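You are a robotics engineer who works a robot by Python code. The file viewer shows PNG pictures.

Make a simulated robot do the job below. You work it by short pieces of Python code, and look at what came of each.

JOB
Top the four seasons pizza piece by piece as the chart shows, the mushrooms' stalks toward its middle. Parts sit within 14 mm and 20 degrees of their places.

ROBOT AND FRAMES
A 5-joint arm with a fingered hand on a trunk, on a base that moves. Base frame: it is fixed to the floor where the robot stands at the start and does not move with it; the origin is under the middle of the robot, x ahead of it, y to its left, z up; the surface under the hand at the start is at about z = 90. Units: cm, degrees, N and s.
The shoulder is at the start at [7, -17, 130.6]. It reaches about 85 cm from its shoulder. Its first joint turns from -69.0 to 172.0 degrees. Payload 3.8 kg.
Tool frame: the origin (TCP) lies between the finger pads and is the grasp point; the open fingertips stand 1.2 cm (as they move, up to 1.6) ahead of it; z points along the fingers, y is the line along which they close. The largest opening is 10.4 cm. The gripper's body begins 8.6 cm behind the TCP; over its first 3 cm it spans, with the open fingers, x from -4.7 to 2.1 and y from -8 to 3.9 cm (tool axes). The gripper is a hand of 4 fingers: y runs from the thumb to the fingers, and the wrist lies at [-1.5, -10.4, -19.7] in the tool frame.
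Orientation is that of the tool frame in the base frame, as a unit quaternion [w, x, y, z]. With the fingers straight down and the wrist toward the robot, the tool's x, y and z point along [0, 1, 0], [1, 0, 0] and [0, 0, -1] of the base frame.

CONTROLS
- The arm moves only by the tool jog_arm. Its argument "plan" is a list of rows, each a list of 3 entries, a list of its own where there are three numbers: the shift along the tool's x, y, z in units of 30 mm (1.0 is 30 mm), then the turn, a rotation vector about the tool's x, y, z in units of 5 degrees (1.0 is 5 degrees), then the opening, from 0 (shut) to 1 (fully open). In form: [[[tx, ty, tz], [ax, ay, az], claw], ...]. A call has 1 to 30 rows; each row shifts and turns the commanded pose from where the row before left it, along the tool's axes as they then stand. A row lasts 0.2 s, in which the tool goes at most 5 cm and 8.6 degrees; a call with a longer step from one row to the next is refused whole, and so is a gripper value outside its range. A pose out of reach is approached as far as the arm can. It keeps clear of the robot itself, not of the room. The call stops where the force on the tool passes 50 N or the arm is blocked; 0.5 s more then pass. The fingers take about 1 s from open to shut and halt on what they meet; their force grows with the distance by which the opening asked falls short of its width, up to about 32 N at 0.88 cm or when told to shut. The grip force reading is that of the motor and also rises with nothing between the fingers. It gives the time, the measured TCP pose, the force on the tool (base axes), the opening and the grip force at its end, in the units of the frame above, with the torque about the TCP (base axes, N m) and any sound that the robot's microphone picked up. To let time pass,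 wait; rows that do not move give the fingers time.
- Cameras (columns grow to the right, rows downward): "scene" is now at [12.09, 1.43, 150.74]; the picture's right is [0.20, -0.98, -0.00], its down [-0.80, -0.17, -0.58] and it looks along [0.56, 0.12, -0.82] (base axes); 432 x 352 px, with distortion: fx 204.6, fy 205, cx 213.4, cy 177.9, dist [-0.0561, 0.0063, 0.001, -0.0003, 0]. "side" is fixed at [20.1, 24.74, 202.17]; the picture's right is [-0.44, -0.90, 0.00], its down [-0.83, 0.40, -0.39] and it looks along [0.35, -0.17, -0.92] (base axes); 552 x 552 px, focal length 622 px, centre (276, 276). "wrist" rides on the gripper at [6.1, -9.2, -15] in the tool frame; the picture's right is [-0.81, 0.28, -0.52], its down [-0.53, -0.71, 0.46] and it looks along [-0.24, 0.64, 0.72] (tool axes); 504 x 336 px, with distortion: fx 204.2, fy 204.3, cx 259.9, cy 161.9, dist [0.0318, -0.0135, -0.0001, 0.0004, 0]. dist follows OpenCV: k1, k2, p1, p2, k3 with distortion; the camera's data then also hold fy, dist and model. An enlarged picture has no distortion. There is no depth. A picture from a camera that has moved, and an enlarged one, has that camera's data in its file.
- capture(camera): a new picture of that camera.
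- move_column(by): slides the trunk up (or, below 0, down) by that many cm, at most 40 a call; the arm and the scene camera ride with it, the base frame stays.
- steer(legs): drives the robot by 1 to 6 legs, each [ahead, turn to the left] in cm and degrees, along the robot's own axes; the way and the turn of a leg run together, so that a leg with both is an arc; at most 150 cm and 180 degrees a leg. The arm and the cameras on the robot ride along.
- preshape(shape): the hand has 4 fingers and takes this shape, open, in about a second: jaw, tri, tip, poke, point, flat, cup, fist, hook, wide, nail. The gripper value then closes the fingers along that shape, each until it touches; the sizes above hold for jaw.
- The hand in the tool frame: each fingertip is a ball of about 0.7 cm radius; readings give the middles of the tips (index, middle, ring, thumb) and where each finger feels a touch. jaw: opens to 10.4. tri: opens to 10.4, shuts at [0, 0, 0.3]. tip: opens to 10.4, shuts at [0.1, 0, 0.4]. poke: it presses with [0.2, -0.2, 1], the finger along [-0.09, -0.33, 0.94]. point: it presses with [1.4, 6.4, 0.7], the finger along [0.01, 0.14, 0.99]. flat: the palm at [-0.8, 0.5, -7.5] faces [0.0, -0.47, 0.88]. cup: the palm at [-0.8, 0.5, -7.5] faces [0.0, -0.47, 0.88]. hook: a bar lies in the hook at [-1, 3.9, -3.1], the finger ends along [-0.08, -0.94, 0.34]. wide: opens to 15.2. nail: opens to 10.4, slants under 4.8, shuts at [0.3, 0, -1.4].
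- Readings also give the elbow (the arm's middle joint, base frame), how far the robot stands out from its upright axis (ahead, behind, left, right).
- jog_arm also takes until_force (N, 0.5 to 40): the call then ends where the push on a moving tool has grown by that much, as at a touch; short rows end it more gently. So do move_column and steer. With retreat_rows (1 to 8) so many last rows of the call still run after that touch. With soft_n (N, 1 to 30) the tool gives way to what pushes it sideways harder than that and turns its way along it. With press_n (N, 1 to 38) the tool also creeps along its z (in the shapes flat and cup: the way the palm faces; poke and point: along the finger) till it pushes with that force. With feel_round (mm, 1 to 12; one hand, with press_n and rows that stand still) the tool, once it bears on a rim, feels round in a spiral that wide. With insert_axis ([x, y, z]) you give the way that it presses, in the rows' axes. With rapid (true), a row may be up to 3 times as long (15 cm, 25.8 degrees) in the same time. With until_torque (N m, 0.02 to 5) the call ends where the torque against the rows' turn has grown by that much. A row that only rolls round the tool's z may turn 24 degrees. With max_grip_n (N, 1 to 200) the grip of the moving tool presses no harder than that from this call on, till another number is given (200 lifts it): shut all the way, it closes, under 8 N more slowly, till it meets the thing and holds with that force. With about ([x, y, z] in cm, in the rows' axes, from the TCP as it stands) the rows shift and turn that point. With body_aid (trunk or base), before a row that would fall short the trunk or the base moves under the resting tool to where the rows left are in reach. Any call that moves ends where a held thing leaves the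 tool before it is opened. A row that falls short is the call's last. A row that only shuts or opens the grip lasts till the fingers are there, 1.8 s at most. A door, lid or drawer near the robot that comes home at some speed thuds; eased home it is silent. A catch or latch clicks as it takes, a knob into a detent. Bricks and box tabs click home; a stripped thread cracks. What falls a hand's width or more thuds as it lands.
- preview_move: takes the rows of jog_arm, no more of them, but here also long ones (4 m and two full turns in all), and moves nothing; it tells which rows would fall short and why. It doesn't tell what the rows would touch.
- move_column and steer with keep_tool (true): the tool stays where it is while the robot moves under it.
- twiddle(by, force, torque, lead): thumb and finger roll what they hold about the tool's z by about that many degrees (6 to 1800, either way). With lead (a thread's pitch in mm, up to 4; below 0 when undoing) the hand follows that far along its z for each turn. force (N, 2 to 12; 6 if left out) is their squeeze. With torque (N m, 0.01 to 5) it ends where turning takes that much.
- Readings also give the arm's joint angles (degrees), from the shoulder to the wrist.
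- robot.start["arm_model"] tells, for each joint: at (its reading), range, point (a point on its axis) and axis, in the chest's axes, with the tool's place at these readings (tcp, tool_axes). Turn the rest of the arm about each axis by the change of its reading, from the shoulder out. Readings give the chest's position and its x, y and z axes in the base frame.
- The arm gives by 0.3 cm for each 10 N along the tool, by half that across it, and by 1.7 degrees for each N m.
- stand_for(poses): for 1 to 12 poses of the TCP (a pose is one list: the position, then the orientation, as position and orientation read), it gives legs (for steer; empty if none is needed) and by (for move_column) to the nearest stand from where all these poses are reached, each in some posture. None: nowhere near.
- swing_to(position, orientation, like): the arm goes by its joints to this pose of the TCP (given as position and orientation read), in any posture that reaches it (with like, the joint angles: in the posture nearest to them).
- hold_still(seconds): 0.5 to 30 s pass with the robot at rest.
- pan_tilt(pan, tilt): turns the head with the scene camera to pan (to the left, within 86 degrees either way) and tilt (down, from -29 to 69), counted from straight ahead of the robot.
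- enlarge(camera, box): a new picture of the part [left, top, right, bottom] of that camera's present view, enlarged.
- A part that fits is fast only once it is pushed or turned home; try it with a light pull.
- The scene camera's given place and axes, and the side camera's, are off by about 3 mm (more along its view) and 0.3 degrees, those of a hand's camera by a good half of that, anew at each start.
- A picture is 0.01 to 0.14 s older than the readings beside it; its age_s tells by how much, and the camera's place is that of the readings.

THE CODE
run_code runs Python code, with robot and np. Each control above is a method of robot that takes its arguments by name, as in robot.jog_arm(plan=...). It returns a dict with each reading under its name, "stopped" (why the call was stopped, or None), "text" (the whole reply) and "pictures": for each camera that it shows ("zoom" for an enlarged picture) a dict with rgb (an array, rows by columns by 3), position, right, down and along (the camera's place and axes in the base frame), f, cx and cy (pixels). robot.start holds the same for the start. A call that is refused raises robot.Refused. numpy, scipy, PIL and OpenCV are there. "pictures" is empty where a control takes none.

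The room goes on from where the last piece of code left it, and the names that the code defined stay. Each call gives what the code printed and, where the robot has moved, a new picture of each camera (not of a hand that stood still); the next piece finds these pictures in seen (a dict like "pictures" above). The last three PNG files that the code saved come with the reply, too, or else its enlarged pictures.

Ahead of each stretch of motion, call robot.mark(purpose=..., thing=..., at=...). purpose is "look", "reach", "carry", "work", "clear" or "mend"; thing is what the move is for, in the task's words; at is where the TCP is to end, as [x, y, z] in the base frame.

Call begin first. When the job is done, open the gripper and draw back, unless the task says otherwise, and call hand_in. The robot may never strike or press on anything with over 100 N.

Request:
begin()

```text
The code runs in /workdir/runs/start0.
t: 0.0
position: [58.81, -39.37, 102.75]
orientation: [0.0, 0.707, 0.707, 0.0]
contact_force: [-0.2, 0.0, -0.3]
moment: [0.03, -0.01, 0.0]
grip_width: 10.34
grasp_force: 0.1
shape: jaw
fingertips: [[0.57, 5.77, 0.19], [-1.1, 5.9, 0.41], [-2.73, 5.89, -0.01], [0.05, -5.9, 0.26]]
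joint angles: [-53.0, 139.7, 0.0, 89.7, 0.0, 0.3, 139.7]
elbow: [29.37, -38.45, 143.81]
trunk travel left (down, up): [-75.8, 18.2]
robot x, y, heading: [0.06, 0.02, -0.1]
stands out: [66.5, 27.2, 30.9, 47.1]
chest position: [0.06, -0.0, 130.61]
chest axes: [[1.0, 0.0, -0.0001], [0.0, 1.0, 0.0002], [0.0001, -0.0002, 1.0]]
head pan, tilt: [11.7, 54.8]
at 0 s; pictures: scene, wrist, side
```

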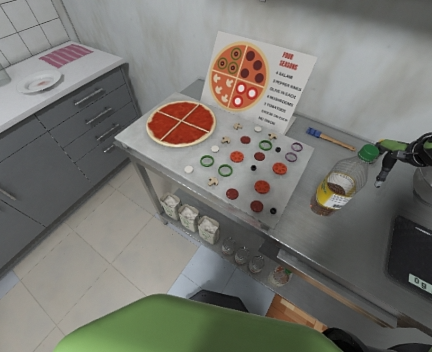

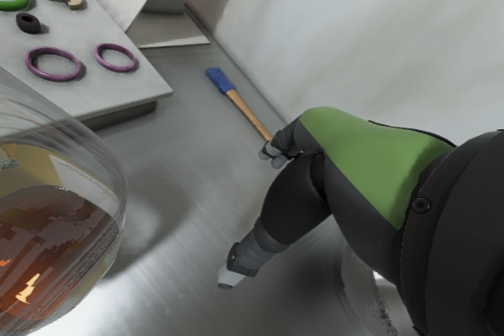

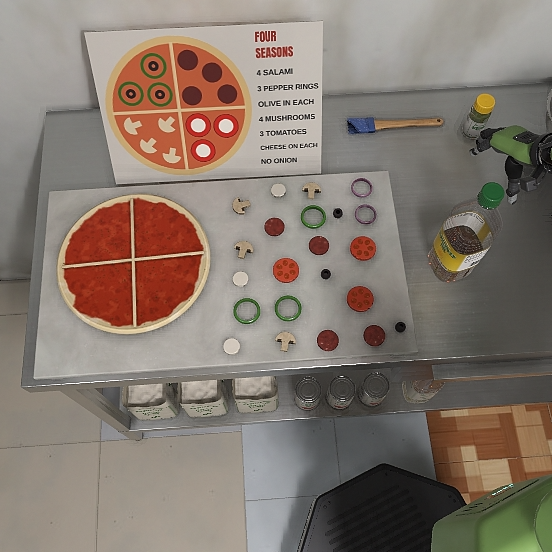

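```python
import json
from PIL import Image
print({k:v for k,v in robot.start.items() if k not in('pictures','text')})
for k,p in robot.start['pictures'].items():
    print(k,{a:b for a,b in p.items() if a!='rgb'})
r1=robot.enlarge(camera='side',box=[80,15,330,195])
r2=robot.enlarge(camera='side',box=[45,180,225,350])
r3=robot.enlarge(camera='side',box=[210,165,420,370])
for r in (r1,r2,r3):
    print(r['text']); print({a:(b if a!='rgb' else b.shape) for a,b in r['pictures']['zoom'].items()})
```

```text
{'stopped': None, 't': 0.0, 'position': [58.81, -39.37, 102.75], 'orientation': [0.0, 0.707, 0.707, 0.0], 'contact_force': [-0.2, 0.0, -0.3], 'moment': [0.03, -0.01, 0.0], 'grip_width': 10.34, 'grasp_force': 0.1, 'shape': 'jaw', 'fingertips': [[0.57, 5.77, 0.19], [-1.1, 5.9, 0.41], [-2.73, 5.89, -0.01], [0.05, -5.9, 0.26]], 'joint angles': [-53.0, 139.7, 0.0, 89.7, 0.0, 0.3, 139.7], 'elbow': [29.37, -38.45, 143.81], 'trunk travel left (down, up)': [-75.8, 18.2], 'robot x, y, heading': [0.06, 0.02, -0.1], 'stands out': [66.5, 27.2, 30.9, 47.1], 'chest position': [0.06, -0.0, 130.61], 'chest axes': [[1.0, 0.0, -0.0001], [0.0, 1.0, 0.0002], [0.0001, -0.0002, 1.0]], 'head pan, tilt': [11.7, 54.8], 'arm_model': {'at': [-53.0, 139.72, 0.0, 89.73, 0.0, 0.27, 139.72], 'range': [[-66.0, 170.0], [-23.0, 147.0], [0.0, 0.0], [2.0, 144.0], [0.0, 0.0], [-115.0, 115.0], [-172.0, 172.0]], 'point': [[6.99, -10.01, 0.01], [6.99, -16.93, 0.01], [13.2, -23.51, 4.69], [29.46, -38.88, 13.24], [36.74, -40.82, 7.39], [48.4, -40.88, -7.96], [51.71, -40.88, -12.36]], 'axis': [[0.0, -1.0, 0.0002], [-0.6019, 0.0002, 0.7986], [0.0, 0.0, 0.0], [0.5163, 0.763, 0.389], [0.0, 0.0, 0.0], [0.5163, 0.763, 0.389], [0.6019, -0.0001, -0.7986]], 'slides': [False, False, False, False, False, False, False], 'tcp':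 [58.85, -39.39, -27.69], 'tool_axes': [[0.0, 1.0, -0.0002], [1.0, 0.0, 0.0], [0.0, -0.0002, -1.0]]}}
scene {'position': array([ 12.09,   1.43, 150.74]), 'right': array([ 2.025e-01, -9.793e-01, -2.000e-04]), 'down': array([-0.8007, -0.1654, -0.5758]), 'along': array([ 0.5638,  0.1168, -0.8176]), 'f': 204.6, 'cx': 213.4, 'cy': 177.9, 'fy': 205.0, 'dist': array([-0.0561,  0.0063,  0.001 , -0.0003,  0.    ]), 'model': 'radial', 'age_s': 0.032}
wrist {'position': array([ 49.7 , -33.18, 117.93]), 'right': array([ 0.2742, -0.8111,  0.5165]), 'down': array([-0.7149, -0.5312, -0.4547]), 'along': array([ 0.6432, -0.2446, -0.7256]), 'f': 204.2, 'cx': 259.9, 'cy': 161.9, 'fy': 204.3, 'dist': array([ 0.0318, -0.0135, -0.0001,  0.0004,  0.    ]), 'model': 'radial', 'age_s': 0.049}
side {'position': array([ 20.1 ,  24.74, 202.17]), 'right': array([-0.4397, -0.8981,  0.    ]), 'down': array([-0.8262,  0.4045, -0.3921]), 'along': array([ 0.3522, -0.1724, -0.9199]), 'f': 622.1, 'cx': 276.0, 'cy': 276.0, 'age_s': 0.084}
2.21 times; it has an f, cx and cy of its own
{'position': array([ 20.1 ,  24.74, 202.17]), 'right': array([-0.4397, -0.8981,  0.    ]), 'down': array([-0.8262,  0.4045, -0.3921]), 'along': array([ 0.3522, -0.1724, -0.9199]), 'f': 1373.6, 'cx': 432.8, 'cy': 609.4, 'age_s': 0.084, 'rgb': (552, 552, 3)}
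3.07 times; it has an f, cx and cy of its own
{'position': array([ 20.1 ,  24.74, 202.17]), 'right': array([-0.4397, -0.8981,  0.    ]), 'down': array([-0.8262,  0.4045, -0.3921]), 'along': array([ 0.3522, -0.1724, -0.9199]), 'f': 1907.8, 'cx': 708.4, 'cy': 309.7, 'age_s': 0.084, 'rgb': (552, 552, 3)}
2.63 times; it has an f, cx and cy of its own
{'position': array([ 20.1 ,  24.74, 202.17]), 'right': array([-0.4397, -0.8981,  0.    ]), 'down': array([-0.8262,  0.4045, -0.3921]), 'along': array([ 0.3522, -0.1724, -0.9199]), 'f': 1635.3, 'cx': 173.5, 'cy': 298.3, 'age_s': 0.084, 'rgb': (552, 552, 3)}
at 0 s; pictures: 002_zoom.png, 003_zoom.png, 004_zoom.png
```

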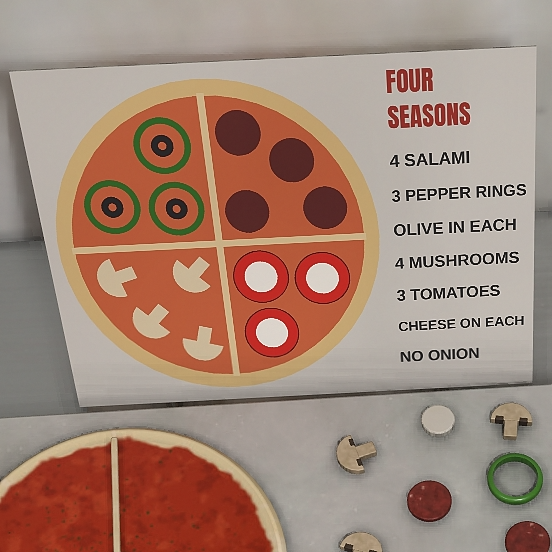

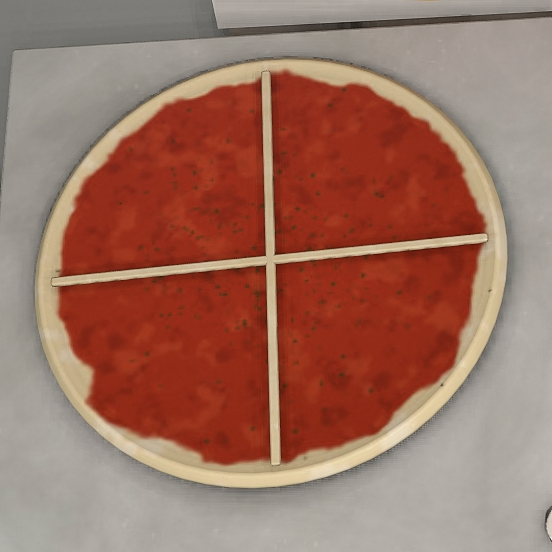

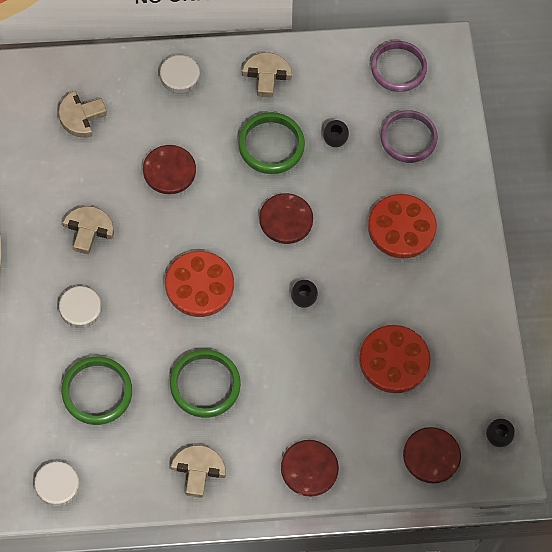

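```python
import cv2, pickle
from scipy.spatial.transform import Rotation as Rot
def ray(p,u,v):
    if 'dist' in p and p['dist'] is not None and np.any(p['dist']):
        K=np.array([[p['f'],0,p['cx']],[0,p.get('fy',p['f']),p['cy']],[0,0,1]])
        x,y=cv2.undistortPoints(np.array([[[u,v]]],float),K,np.array(p['dist'],float))[0,0]
    else:
        x=(u-p['cx'])/p['f']; y=(v-p['cy'])/p.get('fy',p['f'])
    d=x*np.array(p['right'])+y*np.array(p['down'])+np.array(p['along'])
    return np.array(p['position'],float), d/np.linalg.norm(d)
def onz(p,u,v,z):
    o,d=ray(p,u,v); return o+d*(z-o[2])/d[2]
def proj(p,X):
    X=np.atleast_2d(np.array(X,float))-np.array(p['position'])
    a=X@np.array(p['along']); x=X@np.array(p['right'])/a; y=X@np.array(p['down'])/a
    if 'dist' in p and p['dist'] is not None:
        k1,k2,p1,p2,k3=p['dist']; r2=x*x+y*y; s=1+k1*r2+k2*r2**2+k3*r2**3
        x,y=x*s+2*p1*x*y+p2*(r2+2*x*x), y*s+p1*(r2+2*y*y)+2*p2*x*y
    return np.stack([p['cx']+p['f']*x,p['cy']+p.get('fy',p['f'])*y],-1)
def tri(obs):
    A=np.zeros((3,3));b=np.zeros(3)
    for p,u,v in obs:
        o,d=ray(p,u,v); M=np.eye(3)-np.outer(d,d); A+=M; b+=M@o
    X=np.linalg.solve(A,b)
    e=[np.linalg.norm(np.cross(X-ray(p,u,v)[0],ray(p,u,v)[1])) for p,u,v in obs]
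    return X,e
def zoom(cam,box):
    return robot.enlarge(camera=cam,box=[int(b) for b in box])['pictures']['zoom']
def ortho(p,z,x0,x1,y0,y1,s=20,org=None,ang=0):
    # rows: x from x1 (top) to x0; cols: y from y1(left) to y0
    H=int((x1-x0)*s);W=int((y1-y0)*s)
    xs=x1-(np.arange(H)+.5)/s; ys=y1-(np.arange(W)+.5)/s
    X,Y=np.meshgrid(xs,ys,indexing='ij')
    if org is not None:
        c,s_=np.cos(np.radians(ang)),np.sin(np.radians(ang))
        X,Y=org[0]+c*X-s_*Y, org[1]+s_*X+c*Y
    uv=proj(p,np.stack([X.ravel(),Y.ravel(),np.full(X.size,z)],1)).reshape(H,W,2).astype(np.float32)
    return cv2.remap(p['rgb'],uv[...,0]-.5,uv[...,1]-.5,cv2.INTER_CUBIC)
def save(name,a): Image.fromarray(a).save(name)
S1,S2,S3=[r['pictures']['zoom'] for r in (r1,r2,r3)]
C1=zoom('scene',[195,25,320,140]); C2=zoom('scene',[140,85,225,155]); C3=zoom('scene',[180,115,315,230])
for c in (C1,C2,C3): print({a:(b if a!='rgb' else b.shape) for a,b in c.items()})
```

```text
{'position': array([ 12.09,   1.43, 150.74]), 'right': array([ 2.025e-01, -9.793e-01, -2.000e-04]), 'down': array([-0.8007, -0.1654, -0.5758]), 'along': array([ 0.5638,  0.1168, -0.8176]), 'f': 583.1, 'cx': 83.4, 'cy': 457.5, 'age_s': 0.032, 'rgb': (349, 432, 3)}
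{'position': array([ 12.09,   1.43, 150.74]), 'right': array([ 2.025e-01, -9.793e-01, -2.000e-04]), 'down': array([-0.8007, -0.1654, -0.5758]), 'along': array([ 0.5638,  0.1168, -0.8176]), 'f': 996.9, 'cx': 369.6, 'cy': 461.0, 'age_s': 0.032, 'rgb': (349, 432, 3)}
{'position': array([ 12.09,   1.43, 150.74]), 'right': array([ 2.025e-01, -9.793e-01, -2.000e-04]), 'down': array([-0.8007, -0.1654, -0.5758]), 'along': array([ 0.5638,  0.1168, -0.8176]), 'f': 611.1, 'cx': 111.4, 'cy': 191.4, 'age_s': 0.032, 'rgb': (349, 432, 3)}
at 0 s; pictures: 005_zoom.png, 006_zoom.png, 007_zoom.png
```

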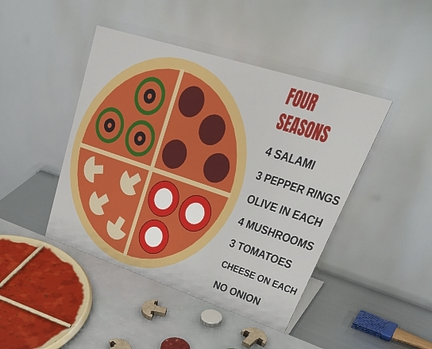

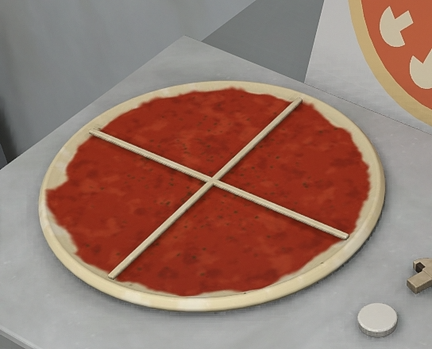

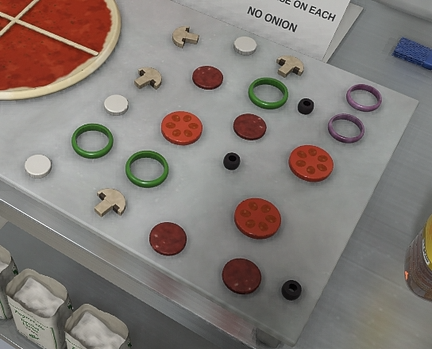

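```python
pairs={'ch1':((180,72),(244,44)),'ch2':((79,305),(116,103)),'ch3':((56,482),(38,165)),
'sa1':((169,168),(207,76)),'sa2':((286,217),(249,125)),'sa3':((310,467),(168,237)),'sa4':((432,454),(241,275)),
'to1':((199,282),(181,126)),'to2':((402,224),(311,161)),'to3':((395,357),(257,216)),
'pe1':((271,142),(267,92)),'pe2':((97,389),(92,140)),'pe3':((205,382),(147,168)),
'ol1':((336,131),(306,103)),'ol2':((304,291),(232,158)),'ol3':((501,431),(292,287)),
'on1':((398,65),(363,97)),'on2':((409,135),(346,127)),'corner':((469,22),(418,99))}
for k,(a,b) in pairs.items():
    X,e=tri([(S3,*a),(C3,*b)]); print(k,X.round(2),np.round(e,2))
for k,(a,b) in {'c':((270,259),(213,180)),'top':((266,72),(300,100)),'r':((487,237),(347,236)),'b':((276,464),(110,276)),'l':((52,282),(91,131)),'corner':((13,50),(184,36))}.items():
    X,e=tri([(S2,*a),(C2,*b)]); print(k,X.round(2),np.round(e,2))
for k,(a,b) in {'tl':((10,71),(97,27)),'tr':((537,46),(392,99)),'br':((533,382),(288,333)),'c':((219,243),(153,168))}.items():
    X,e=tri([(S1,*a),(C1,*b)]); print(k,X.round(2),np.round(e,2))
```

```text
ch1 [76.98 -3.39 95.95] [0.34 0.34]
ch2 [63.12 11.22 95.91] [0.22 0.22]
ch3 [52.04 18.02 95.82] [0.22 0.22]
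sa1 [70.15  0.8  95.8 ] [0.27 0.27]
sa2 [62.85 -5.03 95.88] [0.25 0.25]
sa3 [45.45  2.16 96.02] [0.17 0.17]
sa4 [42.67 -5.71 95.83] [0.21 0.21]
to1 [60.95  2.89 96.  ] [0.24 0.24]
to2 [ 58.68 -12.29  95.97] [0.2 0.2]
to3 [49.86 -6.77 96.16] [0.22 0.22]
pe1 [68.75 -6.84 95.89] [0.28 0.28]
pe2 [56.82 12.77 95.91] [0.26 0.26]
pe3 [54.07  5.82 95.86] [0.22 0.22]
ol1 [ 67.27 -11.45  96.41] [0.22 0.22]
ol2 [56.97 -3.4  96.39] [0.19 0.19]
ol3 [ 41.92 -10.56  96.55] [0.15 0.15]
on1 [ 70.58 -18.59  95.57] [0.26 0.26]
on2 [ 64.89 -16.35  95.79] [0.22 0.22]
corner [ 71.48 -25.22  95.68] [0.28 0.28]
c [75.24 27.63 96.31] [0.24 0.24]
top [87.77 23.22 96.04] [0.31 0.31]
r [70.75 15.18 96.41] [0.25 0.25]
b [62.67 32.01 96.49] [0.25 0.25]
l [79.72 40.11 96.05] [0.28 0.28]
corner [97.3  37.39 94.76] [0.35 0.35]
tl [108.78  19.1  118.19] [0.37 0.37]
tr [ 92.1  -19.47 118.97] [0.3 0.3]
br [ 78.1  -14.1   93.75] [0.17 0.17]
c [ 95.95   8.26 105.58] [0.17 0.17]
at 0 s; pictures: none, as the robot has not moved
```

```python
def mosaic(cam,box,n=6):
    # stitched 6x picture (no distortion), as one camera
    base=seen[cam] if 'seen' in globals() and cam in seen else robot.start['pictures'][cam]
    H,W=base['rgb'].shape[:2]
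    tw,th=W//6,H//6
    tiles=[]
    xs=list(range(box[0],box[2]-tw+1,tw-6)); ys=list(range(box[1],box[3]-th+1,th-6))
    if not xs or xs[-1]+tw<box[2]: xs.append(max(0,box[2]-tw))
    if not ys or ys[-1]+th<box[3]: ys.append(max(0,box[3]-th))
    for y in ys:
        for x in xs:
            tiles.append(zoom(cam,[x,y,x+tw,y+th]))
    f=tiles[0]['f']
    l=min(-t['cx']/t['f'] for t in tiles); r=max((t['rgb'].shape[1]-t['cx'])/t['f'] for t in tiles)
    u=min(-t['cy']/t['f'] for t in tiles); d=max((t['rgb'].shape[0]-t['cy'])/t['f'] for t in tiles)
    Wn,Hn=int((r-l)*f),int((d-u)*f); cx,cy=-l*f,-u*f
    out=np.zeros((Hn,Wn,3),np.float32); wt=np.zeros((Hn,Wn),np.float32)
    for t in tiles:
        s=f/t['f']; M=np.array([[s,0,cx-s*t['cx']+.5*s-.5],[0,s,cy-s*t['cy']+.5*s-.5]])
        h,w=t['rgb'].shape[:2]; m=np.zeros((h,w),np.float32); m[3:-3,3:-3]=1
        mm=cv2.warpAffine(m,M,(Wn,Hn)); out+=cv2.warpAffine(t['rgb'].astype(np.float32),M,(Wn,Hn),flags=cv2.INTER_CUBIC)*mm[...,None]; wt+=mm
    p={k:tiles[0][k] for k in('position','right','down','along')}
    p.update(f=f,cx=cx,cy=cy,rgb=np.clip(out/np.maximum(wt,1e-6)[...,None],0,255).astype(np.uint8))
    return p
MS=mosaic('side',[30,15,425,385])
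MC=mosaic('scene',[125,25,325,240])
print(MS['rgb'].shape,MC['rgb'].shape)
pickle.dump((MS,MC),open('m0.pkl','wb'))
o1=ortho(MS,95.9,35,95,-28,45,s=18); o2=ortho(MC,95.9,35,95,-28,45,s=18)
save('o1.png',o1); save('o2.png',o2)
```

```text
(2220, 2370, 3) (1233, 1167, 3)
at 0 s; pictures: o1.png, o2.png
```

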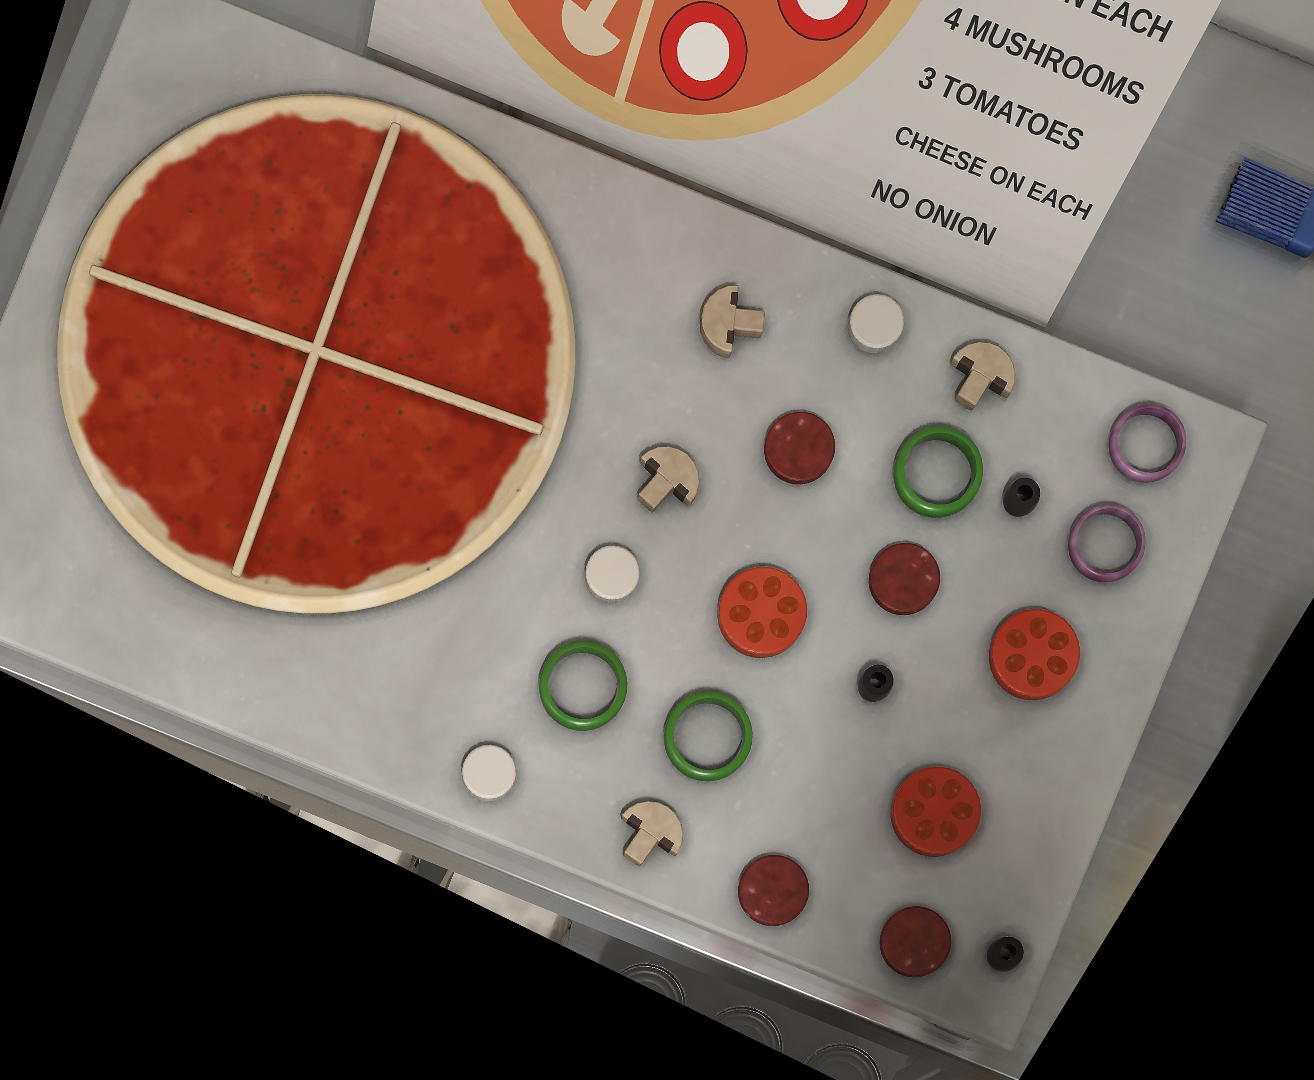

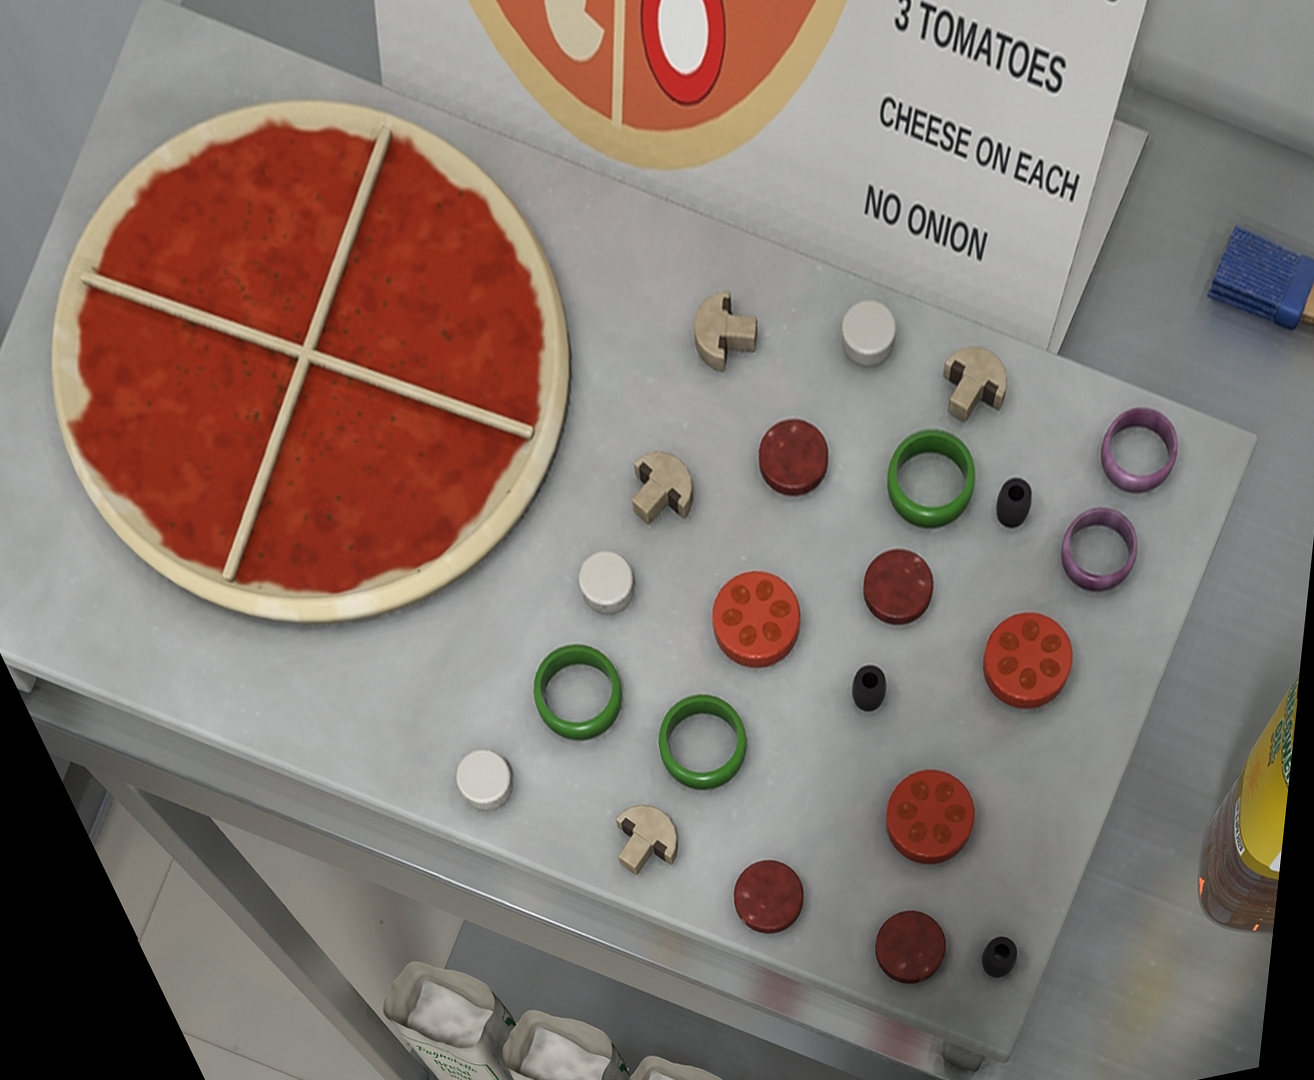

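```python
def s1_to_ms(u,v):
    return ((u-S1['cx'])/S1['f']*MS['f']+MS['cx'], (v-S1['cy'])/S1['f']*MS['f']+MS['cy'])
cs=[s1_to_ms(*c) for c in [(10,71),(537,46),(533,382),(80,406)]]
print(cs)
crops=[]
for u,v in cs:
    u,v=int(u),int(v); c=MS['rgb'][v-30:v+30,u-30:u+30]; crops.append(cv2.resize(c,None,fx=5,fy=5,interpolation=cv2.INTER_CUBIC))
save('c.png',np.hstack(crops))
Hm=cv2.getPerspectiveTransform(np.float32(cs),np.float32([[0,0],[1260,0],[1260,891],[0,891]]))
ch=cv2.warpPerspective(MS['rgb'],Hm,(1260,891),flags=cv2.INTER_CUBIC); save('chart.png',ch)
```

```text
[(327.05885264997073, 102.92073383808975), (1759.1591001747233, 34.98428945835758), (1748.2892690739661, 948.050101921957), (517.2808969132207, 1013.2690885264998)]
at 0 s; pictures: c.png, chart.png
```

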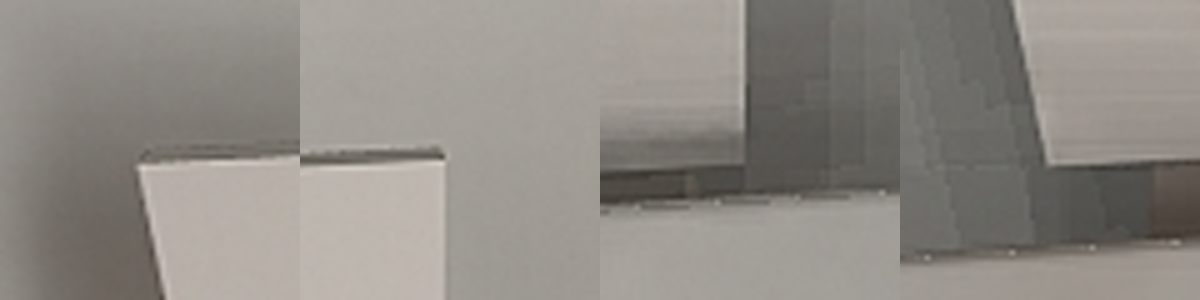

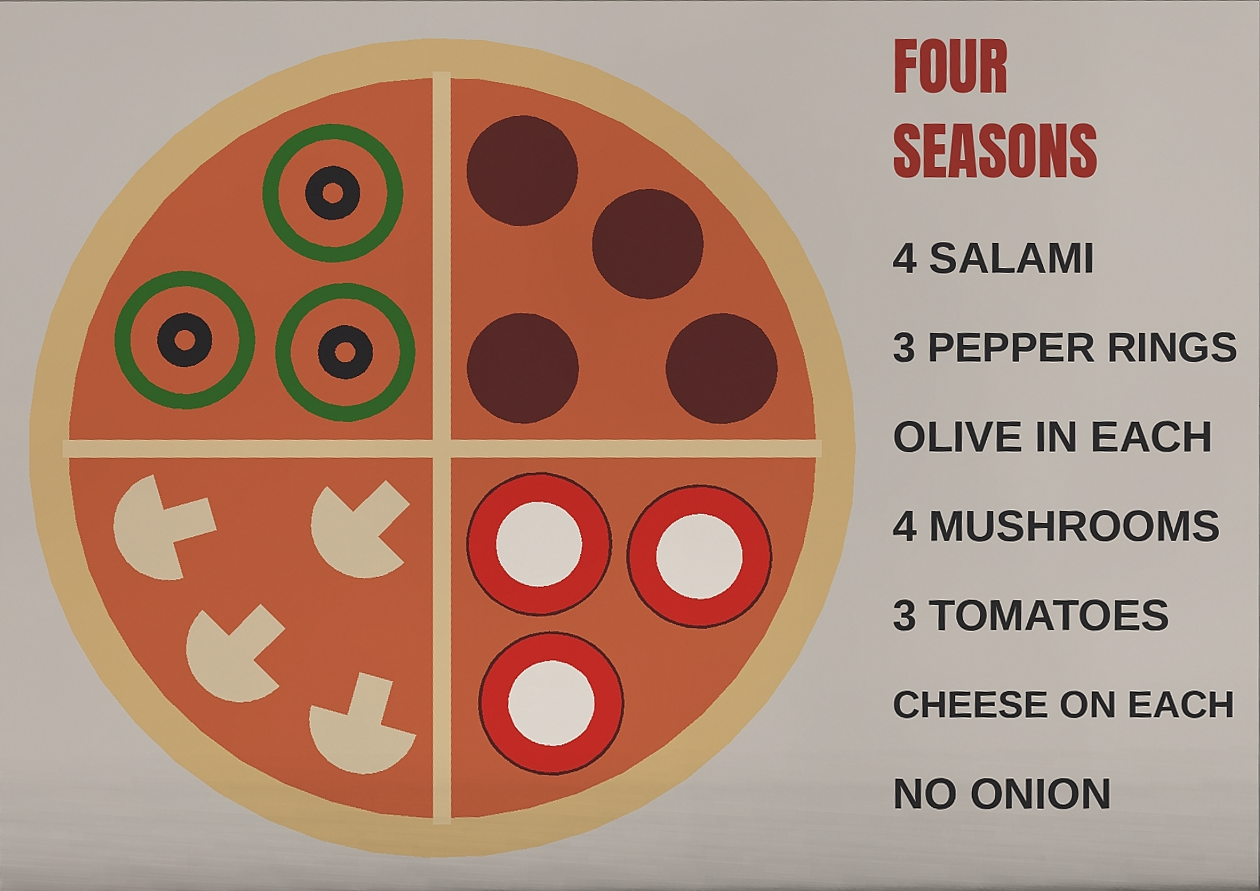

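```python
AM=robot.start['arm_model']
J=[0,1,3,5,6]
Q0=np.array(AM['at'])[J]; RNG=np.array(AM['range'])[J]; PT=np.array(AM['point'])[J]; AX=np.array(AM['axis'])[J]; AX/=np.linalg.norm(AX,axis=1)[:,None]
TCP0=np.array(AM['tcp']); R0=np.array(AM['tool_axes']).T
def rotm(a,t):
    c,s=np.cos(t),np.sin(t); K=np.array([[0,-a[2],a[1]],[a[2],0,-a[0]],[-a[1],a[0],0]]); return np.eye(3)+s*K+(1-c)*K@K
def fk(q,full=False):
    R=np.eye(3);t=np.zeros(3);pts=[];axs=[]
    for i in range(5):
        pts.append(R@PT[i]+t); axs.append(R@AX[i])
        Ri=rotm(AX[i],np.radians(q[i]-Q0[i])); t=R@(PT[i]-Ri@PT[i])+t; R=R@Ri
    if full: return R@TCP0+t,R@R0,np.array(pts),np.array(axs)
    return R@TCP0+t,R@R0
def Ryaw(psi):
    c,s=np.cos(np.radians(psi)),np.sin(np.radians(psi))
    return np.array([[-s,c,0],[c,s,0],[0,0,-1.]]).T
def ik(p,R,q,h,it=60):
    # p in robot frame (z absolute); unknown q (5) and chest height h
    q=np.array(q,float)
    for _ in range(it):
        pp,RR,pts,axs=fk(q,True)
        e=np.r_[p-(pp+[0,0,h]),20*Rot.from_matrix(R@RR.T).as_rotvec()]
        if np.linalg.norm(e)<1e-3: break
        Jm=np.zeros((6,6))
        Jm[:3,:5]=np.cross(axs,pp-pts).T; Jm[3:,:5]=20*axs.T; Jm[2,5]=20
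        d=np.linalg.solve(Jm.T@Jm+0.05*np.eye(6),Jm.T@e); m=np.abs(d).max()
        if m>0.3: d*=0.3/m
        q=np.clip(q+np.degrees(d[:5]),RNG[:,0],RNG[:,1]); h=np.clip(h+20*d[5],54.8,148.8)
    return q,h,np.linalg.norm(e)
print(fk(Q0), R0)
W0=robot.start['pictures']
print('bottle cap',tri([(W0['side'],491,191),(W0['scene'],370,150)]))
print('bottle foot',onz(W0['side'],448,262,90),onz(W0['scene'],324,205,90))
print('brush',tri([(W0['side'],360,125),(W0['scene'],313,132),(W0['wrist'],220,78)]))
def quat(R):
    x,y,z,w=Rot.from_matrix(R).as_quat(); return [w,x,y,z]
for yaw in (0,30,60):
    try: print(yaw,robot.stand_for(poses=[[75,27.6,97]+quat(Ryaw(yaw))])['text'])
    except Exception as e: print(e)
try: print(robot.stand_for(poses=[[75,27.6,97]+quat(Ryaw(30)),[60,0,97]+quat(Ryaw(10))])['text'])
except Exception as e: print(e)
```

```text
(array([ 58.85, -39.39, -27.69]), array([[ 0.e+00,  1.e+00,  0.e+00],
       [ 1.e+00,  0.e+00, -2.e-04],
       [-2.e-04,  0.e+00, -1.e+00]])) [[ 0.e+00  1.e+00  0.e+00]
 [ 1.e+00  0.e+00 -2.e-04]
 [-2.e-04  0.e+00 -1.e+00]]
bottle cap (array([ 51.07690902, -28.31850868, 116.50565061]), [np.float64(0.1289369615780315), np.float64(0.12893696157801926)])
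bottle foot [ 50.78395394 -28.17769982  90.        ] [ 50.62214453 -28.71988023  90.        ]
brush (array([ 86.49025996, -27.77092627,  90.92967417]), [np.float64(0.3165017714752654), np.float64(0.46268704538191296), np.float64(0.23125462746922634)])
0 legs: [[0.0, 59.0], [43.73, 0.0], [0.0, -44.0]]
by: 10.0
30 legs: [[0.0, 63.4], [16.77, 0.0], [0.0, -48.4]]
by: -10.0
60 legs: [[0.0, 45.0], [10.61, 0.0], [0.0, 15.0]]
by: 0.0
legs: None
by: None
at 0 s; pictures: scene, wrist, side
```

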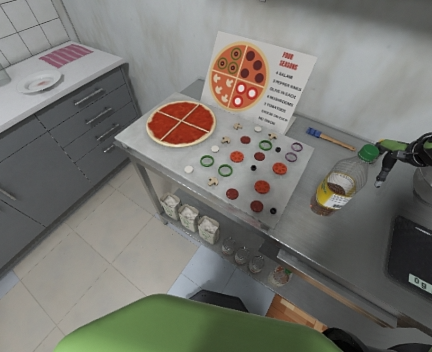

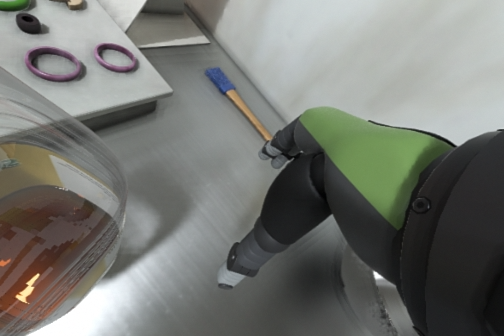

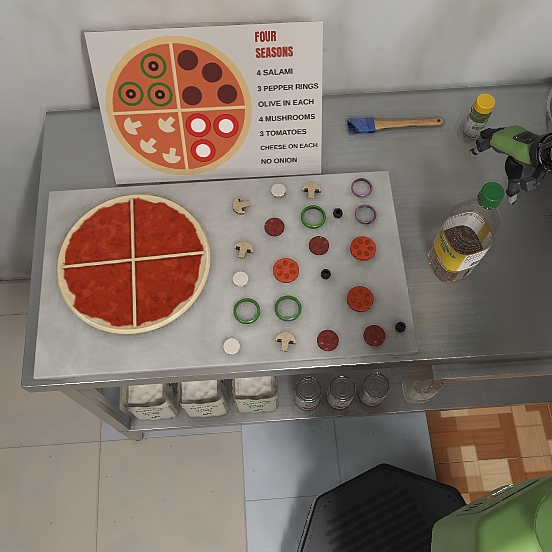

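```python
S0=np.array([6.99,-16.93,0.01]); E0=PT[2]; Wp=PT[3]
n0=AX[2]; a20=AX[1]; a0=AX[4]
L2=np.linalg.norm(Wp-E0)
Wt=R0.T@(Wp-TCP0); at=R0.T@a0
b20=np.cross(n0,a20); Eu=np.array([(E0-S0)@a20,(E0-S0)@b20])
print(Wt,at,Eu,L2)
def sang(u,v,ax):
    return np.degrees(np.arctan2(np.sum(np.cross(u,v)*ax,-1),np.sum(u*v,-1)))
def wrap(a): return (np.asarray(a)+180)%360-180
el0=sang(E0-S0,Wp-E0,n0); wr0=sang(Wp-E0,a0,n0)
HS=np.arange(95,148.81,0.25)
def sols(p,R,HS=HS,marg=0):
    # all (q,h) in robot frame
    W=np.array(p)+R@Wt; a=R@at; out=[]
    S=np.tile(S0,(len(HS),1)); S[:,2]+=HS
    nn=np.cross(W-S,a); nn/=np.linalg.norm(nn,axis=1)[:,None]
    for sn in(1,-1):
        n=sn*nn
        aa=np.cross(n,[0,1,0]); aa/=np.linalg.norm(aa,axis=1)[:,None]
        for sa in(1,-1):
            a2=sa*aa; E=S+Eu[0]*a2+Eu[1]*np.cross(n,a2)
            g=np.linalg.norm(W-E,axis=1)-L2
            for i in np.where((g[:-1]*g[1:]<0)&(np.abs(g[:-1]-g[1:])<3))[0]:
                t=g[i]/(g[i]-g[i+1]); h=HS[i]+t*(HS[i+1]-HS[i])
                L=lambda A:A[i]*(1-t)+A[i+1]*t
                n_,a2_,E_,S_=L(n),L(a2),L(E),L(S)
                d1=sang(a20,a2_,AX[0]); R1=rotm(AX[0],np.radians(d1))
                d2=sang(R1@n0,n_,a2_)
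                d3=sang(E_-S_,W-E_,n_)-el0; d4=sang(W-E_,a,n_)-wr0
                q=np.array([Q0[0]+d1,Q0[1]+d2,Q0[2]+d3,Q0[3]+d4,Q0[4]])
                mid=RNG.mean(1); q=mid+wrap(q-mid)
                Rq=fk(q)[1]; rv=Rot.from_matrix(R@Rq.T).as_rotvec(); q[4]=wrap(q[4]+np.degrees(rv@a))
                if np.all(q>=RNG[:,0]+marg)&np.all(q<=RNG[:,1]-marg): out.append((q,h,E_))
    return out
print(sols([58.85,-39.39,102.9],Ryaw(0.01)))
for x in (30,40,50,60,70):
  for y in (-60,-45,-30,-17,0,15,30):
    s=''
    for psi in range(-120,181,10):
        for q,h,E in sols([x,y,97],Ryaw(psi+.01)): s+=f' {psi}:{h:.0f}({q[0]:.0f},{q[1]:.0f})'
    print(x,y,s)
```

```text
[ -1.493946 -10.45     -19.729702] [5.97186390e-05 6.01886283e-01 7.98581821e-01] [-2.96353742 33.95517256] 28.498484170215086
[(array([-52.98886059, 139.7121231 ,  89.72164335,   0.28923745,
       139.71103579]), np.float64(130.58796539114235), array([ 29.45763462, -38.88296671, 143.82699137]))]
30 -60  -40:145(-58,86) -30:145(-54,81) -20:145(-53,80) -10:145(-52,80) 0:144(-53,82) 10:143(-54,84) 20:141(-55,87) 30:139(-57,90) 40:137(-59,93) 50:135(-61,97) 60:133(-63,100)
30 -45  -110:149(-12,34) -100:148(-16,37) -90:148(-20,39) -80:148(-24,41) -40:142(-59,87) -30:145(-52,74) -20:146(-51,71) -10:146(-52,72) 0:146(-53,75) 10:146(-55,79) 20:145(-56,82) 30:145(-58,86) 40:144(-60,90) 50:143(-62,95) 60:142(-64,99)
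30 -30  -30:139(-35,40) -20:146(-36,33) -10:135(-53,85) 0:137(-53,81) 10:139(-54,82) 20:140(-56,85) 30:140(-57,89) 40:140(-58,94) 50:140(-60,98) 60:140(-61,103) 70:140(-62,108) 80:139(-64,114) 90:139(-65,119)
30 -17  70:127(-46,126) 80:97(13,144) 80:127(-45,130) 90:100(6,143) 90:126(-43,134) 100:104(-2,144) 100:124(-40,139) 110:109(-13,146) 110:120(-34,144)
30 0 
30 15 
30 30 
40 -60  -120:147(20,39) -30:139(-61,104) -20:138(-57,100) -10:137(-54,98) 0:136(-53,98) 10:135(-52,99) 20:133(-52,101) 30:130(-53,103) 40:128(-53,106) 50:95(-44,123) 50:124(-54,109) 60:100(-47,122) 60:120(-55,112) 70:110(-54,118) 70:111(-54,118)
40 -45  -90:139(1,37) -80:143(-3,37) -70:146(-7,36) -30:140(-66,116) -20:139(-58,107) -10:139(-55,101) 0:139(-53,99) 10:139(-52,99) 20:138(-53,100) 30:137(-53,102) 40:136(-54,104) 50:135(-55,107) 60:134(-56,111) 70:133(-58,114) 80:132(-60,118) 90:132(-62,122) 100:132(-66,125)
40 -30  -40:134(-5,27) -30:143(-14,25) -10:133(-58,130) 0:132(-53,121) 10:132(-51,116) 20:133(-50,113) 30:133(-49,113) 40:133(-49,114) 50:133(-50,116) 60:132(-50,119) 70:131(-50,122) 80:130(-51,126) 90:129(-52,129) 100:129(-53,133) 110:129(-56,138) 120:130(-59,142) 130:132(-64,146)
40 -17  40:115(-22,146) 50:112(-17,145)
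40 0 
40 15 
40 30 
50 -60  -90:114(48,48) -90:137(29,41) -80:145(26,38) -20:131(-61,118) -10:129(-56,115) 0:126(-53,114) 10:123(-51,115) 20:95(-45,129) 20:118(-49,117)
50 -45  -70:134(17,34) -60:142(10,32) -20:136(-65,129) -10:133(-57,124) 0:132(-53,120) 10:130(-50,118) 20:129(-48,118) 30:127(-47,118) 40:124(-46,120) 50:121(-45,122) 60:118(-44,125) 70:102(-36,133) 70:111(-42,129)
50 -30  -30:139(6,20) 0:129(-53,142) 10:126(-47,137) 20:125(-43,134) 30:123(-40,132) 40:121(-38,132) 50:118(-35,133) 60:100(-19,141) 60:112(-30,136) 180:147(53,11)
50 -17 
50 0  30:142(7,-19) 40:123(27,-23) 180:143(53,-18)
50 15 
50 30 
60 -60  -60:111(66,41) -60:138(50,35) -50:103(79,41) -40:98(90,40) -30:95(101,40) -20:122(-66,132) -20:96(111,41) -10:100(-60,137) -10:114(-59,131)
60 -45  -50:108(59,32) -50:138(30,27) -10:127(-60,139) 0:122(-53,136) 10:117(-47,135) 20:110(-42,136)
60 -30 
60 -17 
60 0  30:115(48,-18) 30:125(35,-18)
60 15 
60 30 
70 -60 
70 -45  -30:104(82,25) -20:96(99,25)
70 -30  -20:109(66,14) -20:139(42,12)
70 -17 
70 0  20:108(69,-14) 20:142(46,-12)
70 15 
70 30
at 0 s; pictures: none, as the robot has not moved
```

```python
import time
t0=time.time()
HS2=np.arange(105,148.81,0.5)
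for x in range(-10,65,10):
  for y in range(-80,-25,10):
    s=''
    for psi in range(-180,180,15):
        for q,h,E in sols([x,y,97],Ryaw(psi+.01),HS2):
            if q[1]>55 or 1: s+=f' {psi}:{h:.0f}'+('' if q[1]>55 else '*')
    print(x,y,s)
print(time.time()-t0)
```

```text
-10 -80  -180:108 -75:142 -60:108 -60:135
-10 -70  -30:144 -15:138 0:130
-10 -60  15:147*
-10 -50 
-10 -40 
-10 -30 
0 -80  -180:107 -75:144 -60:143 -45:138 -30:111 -30:128
0 -70  -15:147 0:142 15:136 30:128
0 -60 
0 -50 
0 -40 
0 -30 
10 -80  -60:142 -45:140 -30:135 -15:111 -15:121
10 -70  -15:147 0:143 15:139 30:134 45:127
10 -60  30:147
10 -50 
10 -40  -105:146*
10 -30 
20 -80  -150:110 -150:133 -45:137 -30:133 -15:126 -15:107
20 -70  -60:146 -45:147 -30:147 -15:144 0:141 15:137 30:132 45:125
20 -60  15:147 30:144 45:142
20 -50  45:147
20 -40  -105:146* -90:144* -75:142
20 -30  15:148* 30:146
30 -80  -120:110 -120:135 -45:131 -30:127
30 -70  -165:138* -150:144* -45:141 -30:140 -15:139 0:136 15:131 30:124
30 -60  -45:144 -30:145 -15:145 0:144 15:142 30:139 45:136 60:133
30 -50  -45:144 -30:146 -15:147 0:147 15:145 30:144 45:142 60:141
30 -40  -90:141* -75:142* -60:144* -30:141 -15:144 0:145 15:145 30:144 45:143 60:142
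30 -30  -30:139* 0:137 15:139 30:140 45:140 60:140 75:139 90:139
40 -80  -90:113 -90:129 -75:106 -45:108
40 -70  -120:115 -120:139* -105:106 -105:146* -30:134 -15:131 0:126 15:107 15:116
40 -60  -165:137* -150:141* -135:144* -120:147* -30:139 -15:138 0:136 15:134 30:130 45:126 60:120
40 -50  -150:147* -120:142* -105:143* -90:146* -30:140 -15:139 0:139 15:138 30:137 45:135 60:132 75:130 90:129
40 -40  -75:135* -60:142* -15:137 0:137 15:138 30:137 45:136 60:135 75:133 90:132 105:133
40 -30  -30:143* -15:134 0:132 15:133 30:133 45:133 60:132 75:131 90:129 105:129 120:130
50 -80 
50 -70  -75:107* -75:140* -15:117
50 -60  -90:114* -90:137* -75:148* -15:130 0:126 15:121
50 -50  -75:139* -15:134 0:131 15:128 30:125 45:120 60:109
50 -40  -60:131* -45:146* -15:135 0:131 15:129 30:127 45:124 60:119 75:111
50 -30  -180:147* -30:139* 0:129 15:125 30:123 45:119 60:112
60 -80 
60 -70 
60 -60  -60:111* -60:138* -15:118
60 -50  -60:117* -60:130* -15:128 0:120 15:109
60 -40  -45:111* -45:132* 0:124 15:116
60 -30 
3.247225522994995
at 0 s; pictures: none, as the robot has not moved
```

```python
for name,plan in [('up3',[[[0,0,-1],[0,0,0],1]]*8),('yaw',[[[0,0,0],[0,0,-1.6],1]]*10),('yaw-',[[[0,0,0],[0,0,1.6],1]]*5),('back',[[[0,-1,0],[0,0,0],1]]*7)]:
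    r=robot.preview_move(plan=plan); print(name,{k:v for k,v in r.items() if k!='pictures'})
def crop(p,X,r,k):
    u,v=proj(p,X)[0]; u,v=int(u),int(v)
    return cv2.resize(p['rgb'][v-r:v+r,u-r:u+r],None,fx=k,fy=k,interpolation=cv2.INTER_CUBIC)
L=[[52.04,18.02,95.8],[45.45,2.16,95.8],[49.86,-6.77,95.8],[54.07,5.82,95.8],[41.92,-10.56,95.8],[48.6,9,95.8]]
a=np.hstack([crop(MC,X,60,4) for X in L[:3]]); b=np.hstack([crop(MC,X,60,4) for X in L[3:]])
save('c.png',np.vstack([a,b]))
```

```text
up3 {'stopped': None, 'text': "would fall short: row 1, 2, 3, 4, 5, 6, 7, 8 (row 1: the arm can't take that pose from this posture; short by 2.7 cm and 0.0 degrees; no clear posture reaches the last pose from here; with body_aid the robot looks for a place from which the rows are in reach)\nfingertips at the last pose, as now bent (base frame): [[64.7, -38.8, 126.5], [64.8, -40.5, 126.4], [64.8, -42.2, 126.8], [53.0, -39.4, 126.6]]", 'would fall short': "row 1, 2, 3, 4, 5, 6, 7, 8 (row 1: the arm can't take that pose from this posture; short by 2.7 cm and 0.0 degrees; no clear posture reaches the last pose from here; with body_aid the robot looks for a place from which the rows are in reach)", 'fingertips at the last pose, as now bent (base frame)': [[64.7, -38.8, 126.5], [64.8, -40.5, 126.4], [64.8, -42.2, 126.8], [53.0, -39.4, 126.6]]}
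yaw {'stopped': None, 'text': "would fall short: row 1, 2, 3, 4, 5, 6, 7, 8, 9, 10 (row 1: the arm can't take that pose from this posture; short by 0.1 cm and 7.0 degrees; no clear posture reaches the last pose from here; with body_aid the robot looks for a place from which the rows are in reach)\nfingertips at the last pose, as now bent (base frame): [[59.3, -33.6, 102.5], [61.0, -33.8, 102.4], [62.6, -34.1, 102.8], [57.8, -45.2, 102.6]]", 'would fall short': "row 1, 2, 3, 4, 5, 6, 7, 8, 9, 10 (row 1: the arm can't take that pose from this posture; short by 0.1 cm and 7.0 degrees; no clear posture reaches the last pose from here; with body_aid the robot looks for a place from which the rows are in reach)", 'fingertips at the last pose, as now bent (base frame)': [[59.3, -33.6, 102.5], [61.0, -33.8, 102.4], [62.6, -34.1, 102.8], [57.8, -45.2, 102.6]]}
yaw- {'stopped': None, 'text': "would fall short: row 1, 2, 3, 4, 5 (row 1: the arm can't take that pose from this posture; short by 0.1 cm and 7.0 degrees; no clear posture reaches the last pose from here; with body_aid the robot looks for a place from which the rows are in reach)\nfingertips at the last pose, as now bent (base frame): [[63.7, -42.7, 102.5], [62.7, -44.0, 102.4], [61.6, -45.3, 102.8], [54.3, -35.6, 102.6]]", 'would fall short': "row 1, 2, 3, 4, 5 (row 1: the arm can't take that pose from this posture; short by 0.1 cm and 7.0 degrees; no clear posture reaches the last pose from here; with body_aid the robot looks for a place from which the rows are in reach)", 'fingertips at the last pose, as now bent (base frame)': [[63.7, -42.7, 102.5], [62.7, -44.0, 102.4], [61.6, -45.3, 102.8], [54.3, -35.6, 102.6]]}
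back {'stopped': None, 'text': "would fall short: row 1, 2, 3, 4, 5, 6, 7 (row 1: the arm can't take that pose from this posture; short by 2.6 cm and 0.0 degrees; no clear posture reaches the last pose from here; with body_aid the robot looks for a place from which the rows are in reach)\nfingertips at the last pose, as now bent (base frame): [[43.7, -38.8, 102.5], [43.8, -40.5, 102.4], [43.8, -42.2, 102.8], [32.0, -39.4, 102.6]]", 'would fall short': "row 1, 2, 3, 4, 5, 6, 7 (row 1: the arm can't take that pose from this posture; short by 2.6 cm and 0.0 degrees; no clear posture reaches the last pose from here; with body_aid the robot looks for a place from which the rows are in reach)", 'fingertips at the last pose, as now bent (base frame)': [[43.7, -38.8, 102.5], [43.8, -40.5, 102.4], [43.8, -42.2, 102.8], [32.0, -39.4, 102.6]]}
at 0 s; pictures: scene, wrist, side, c.png
```

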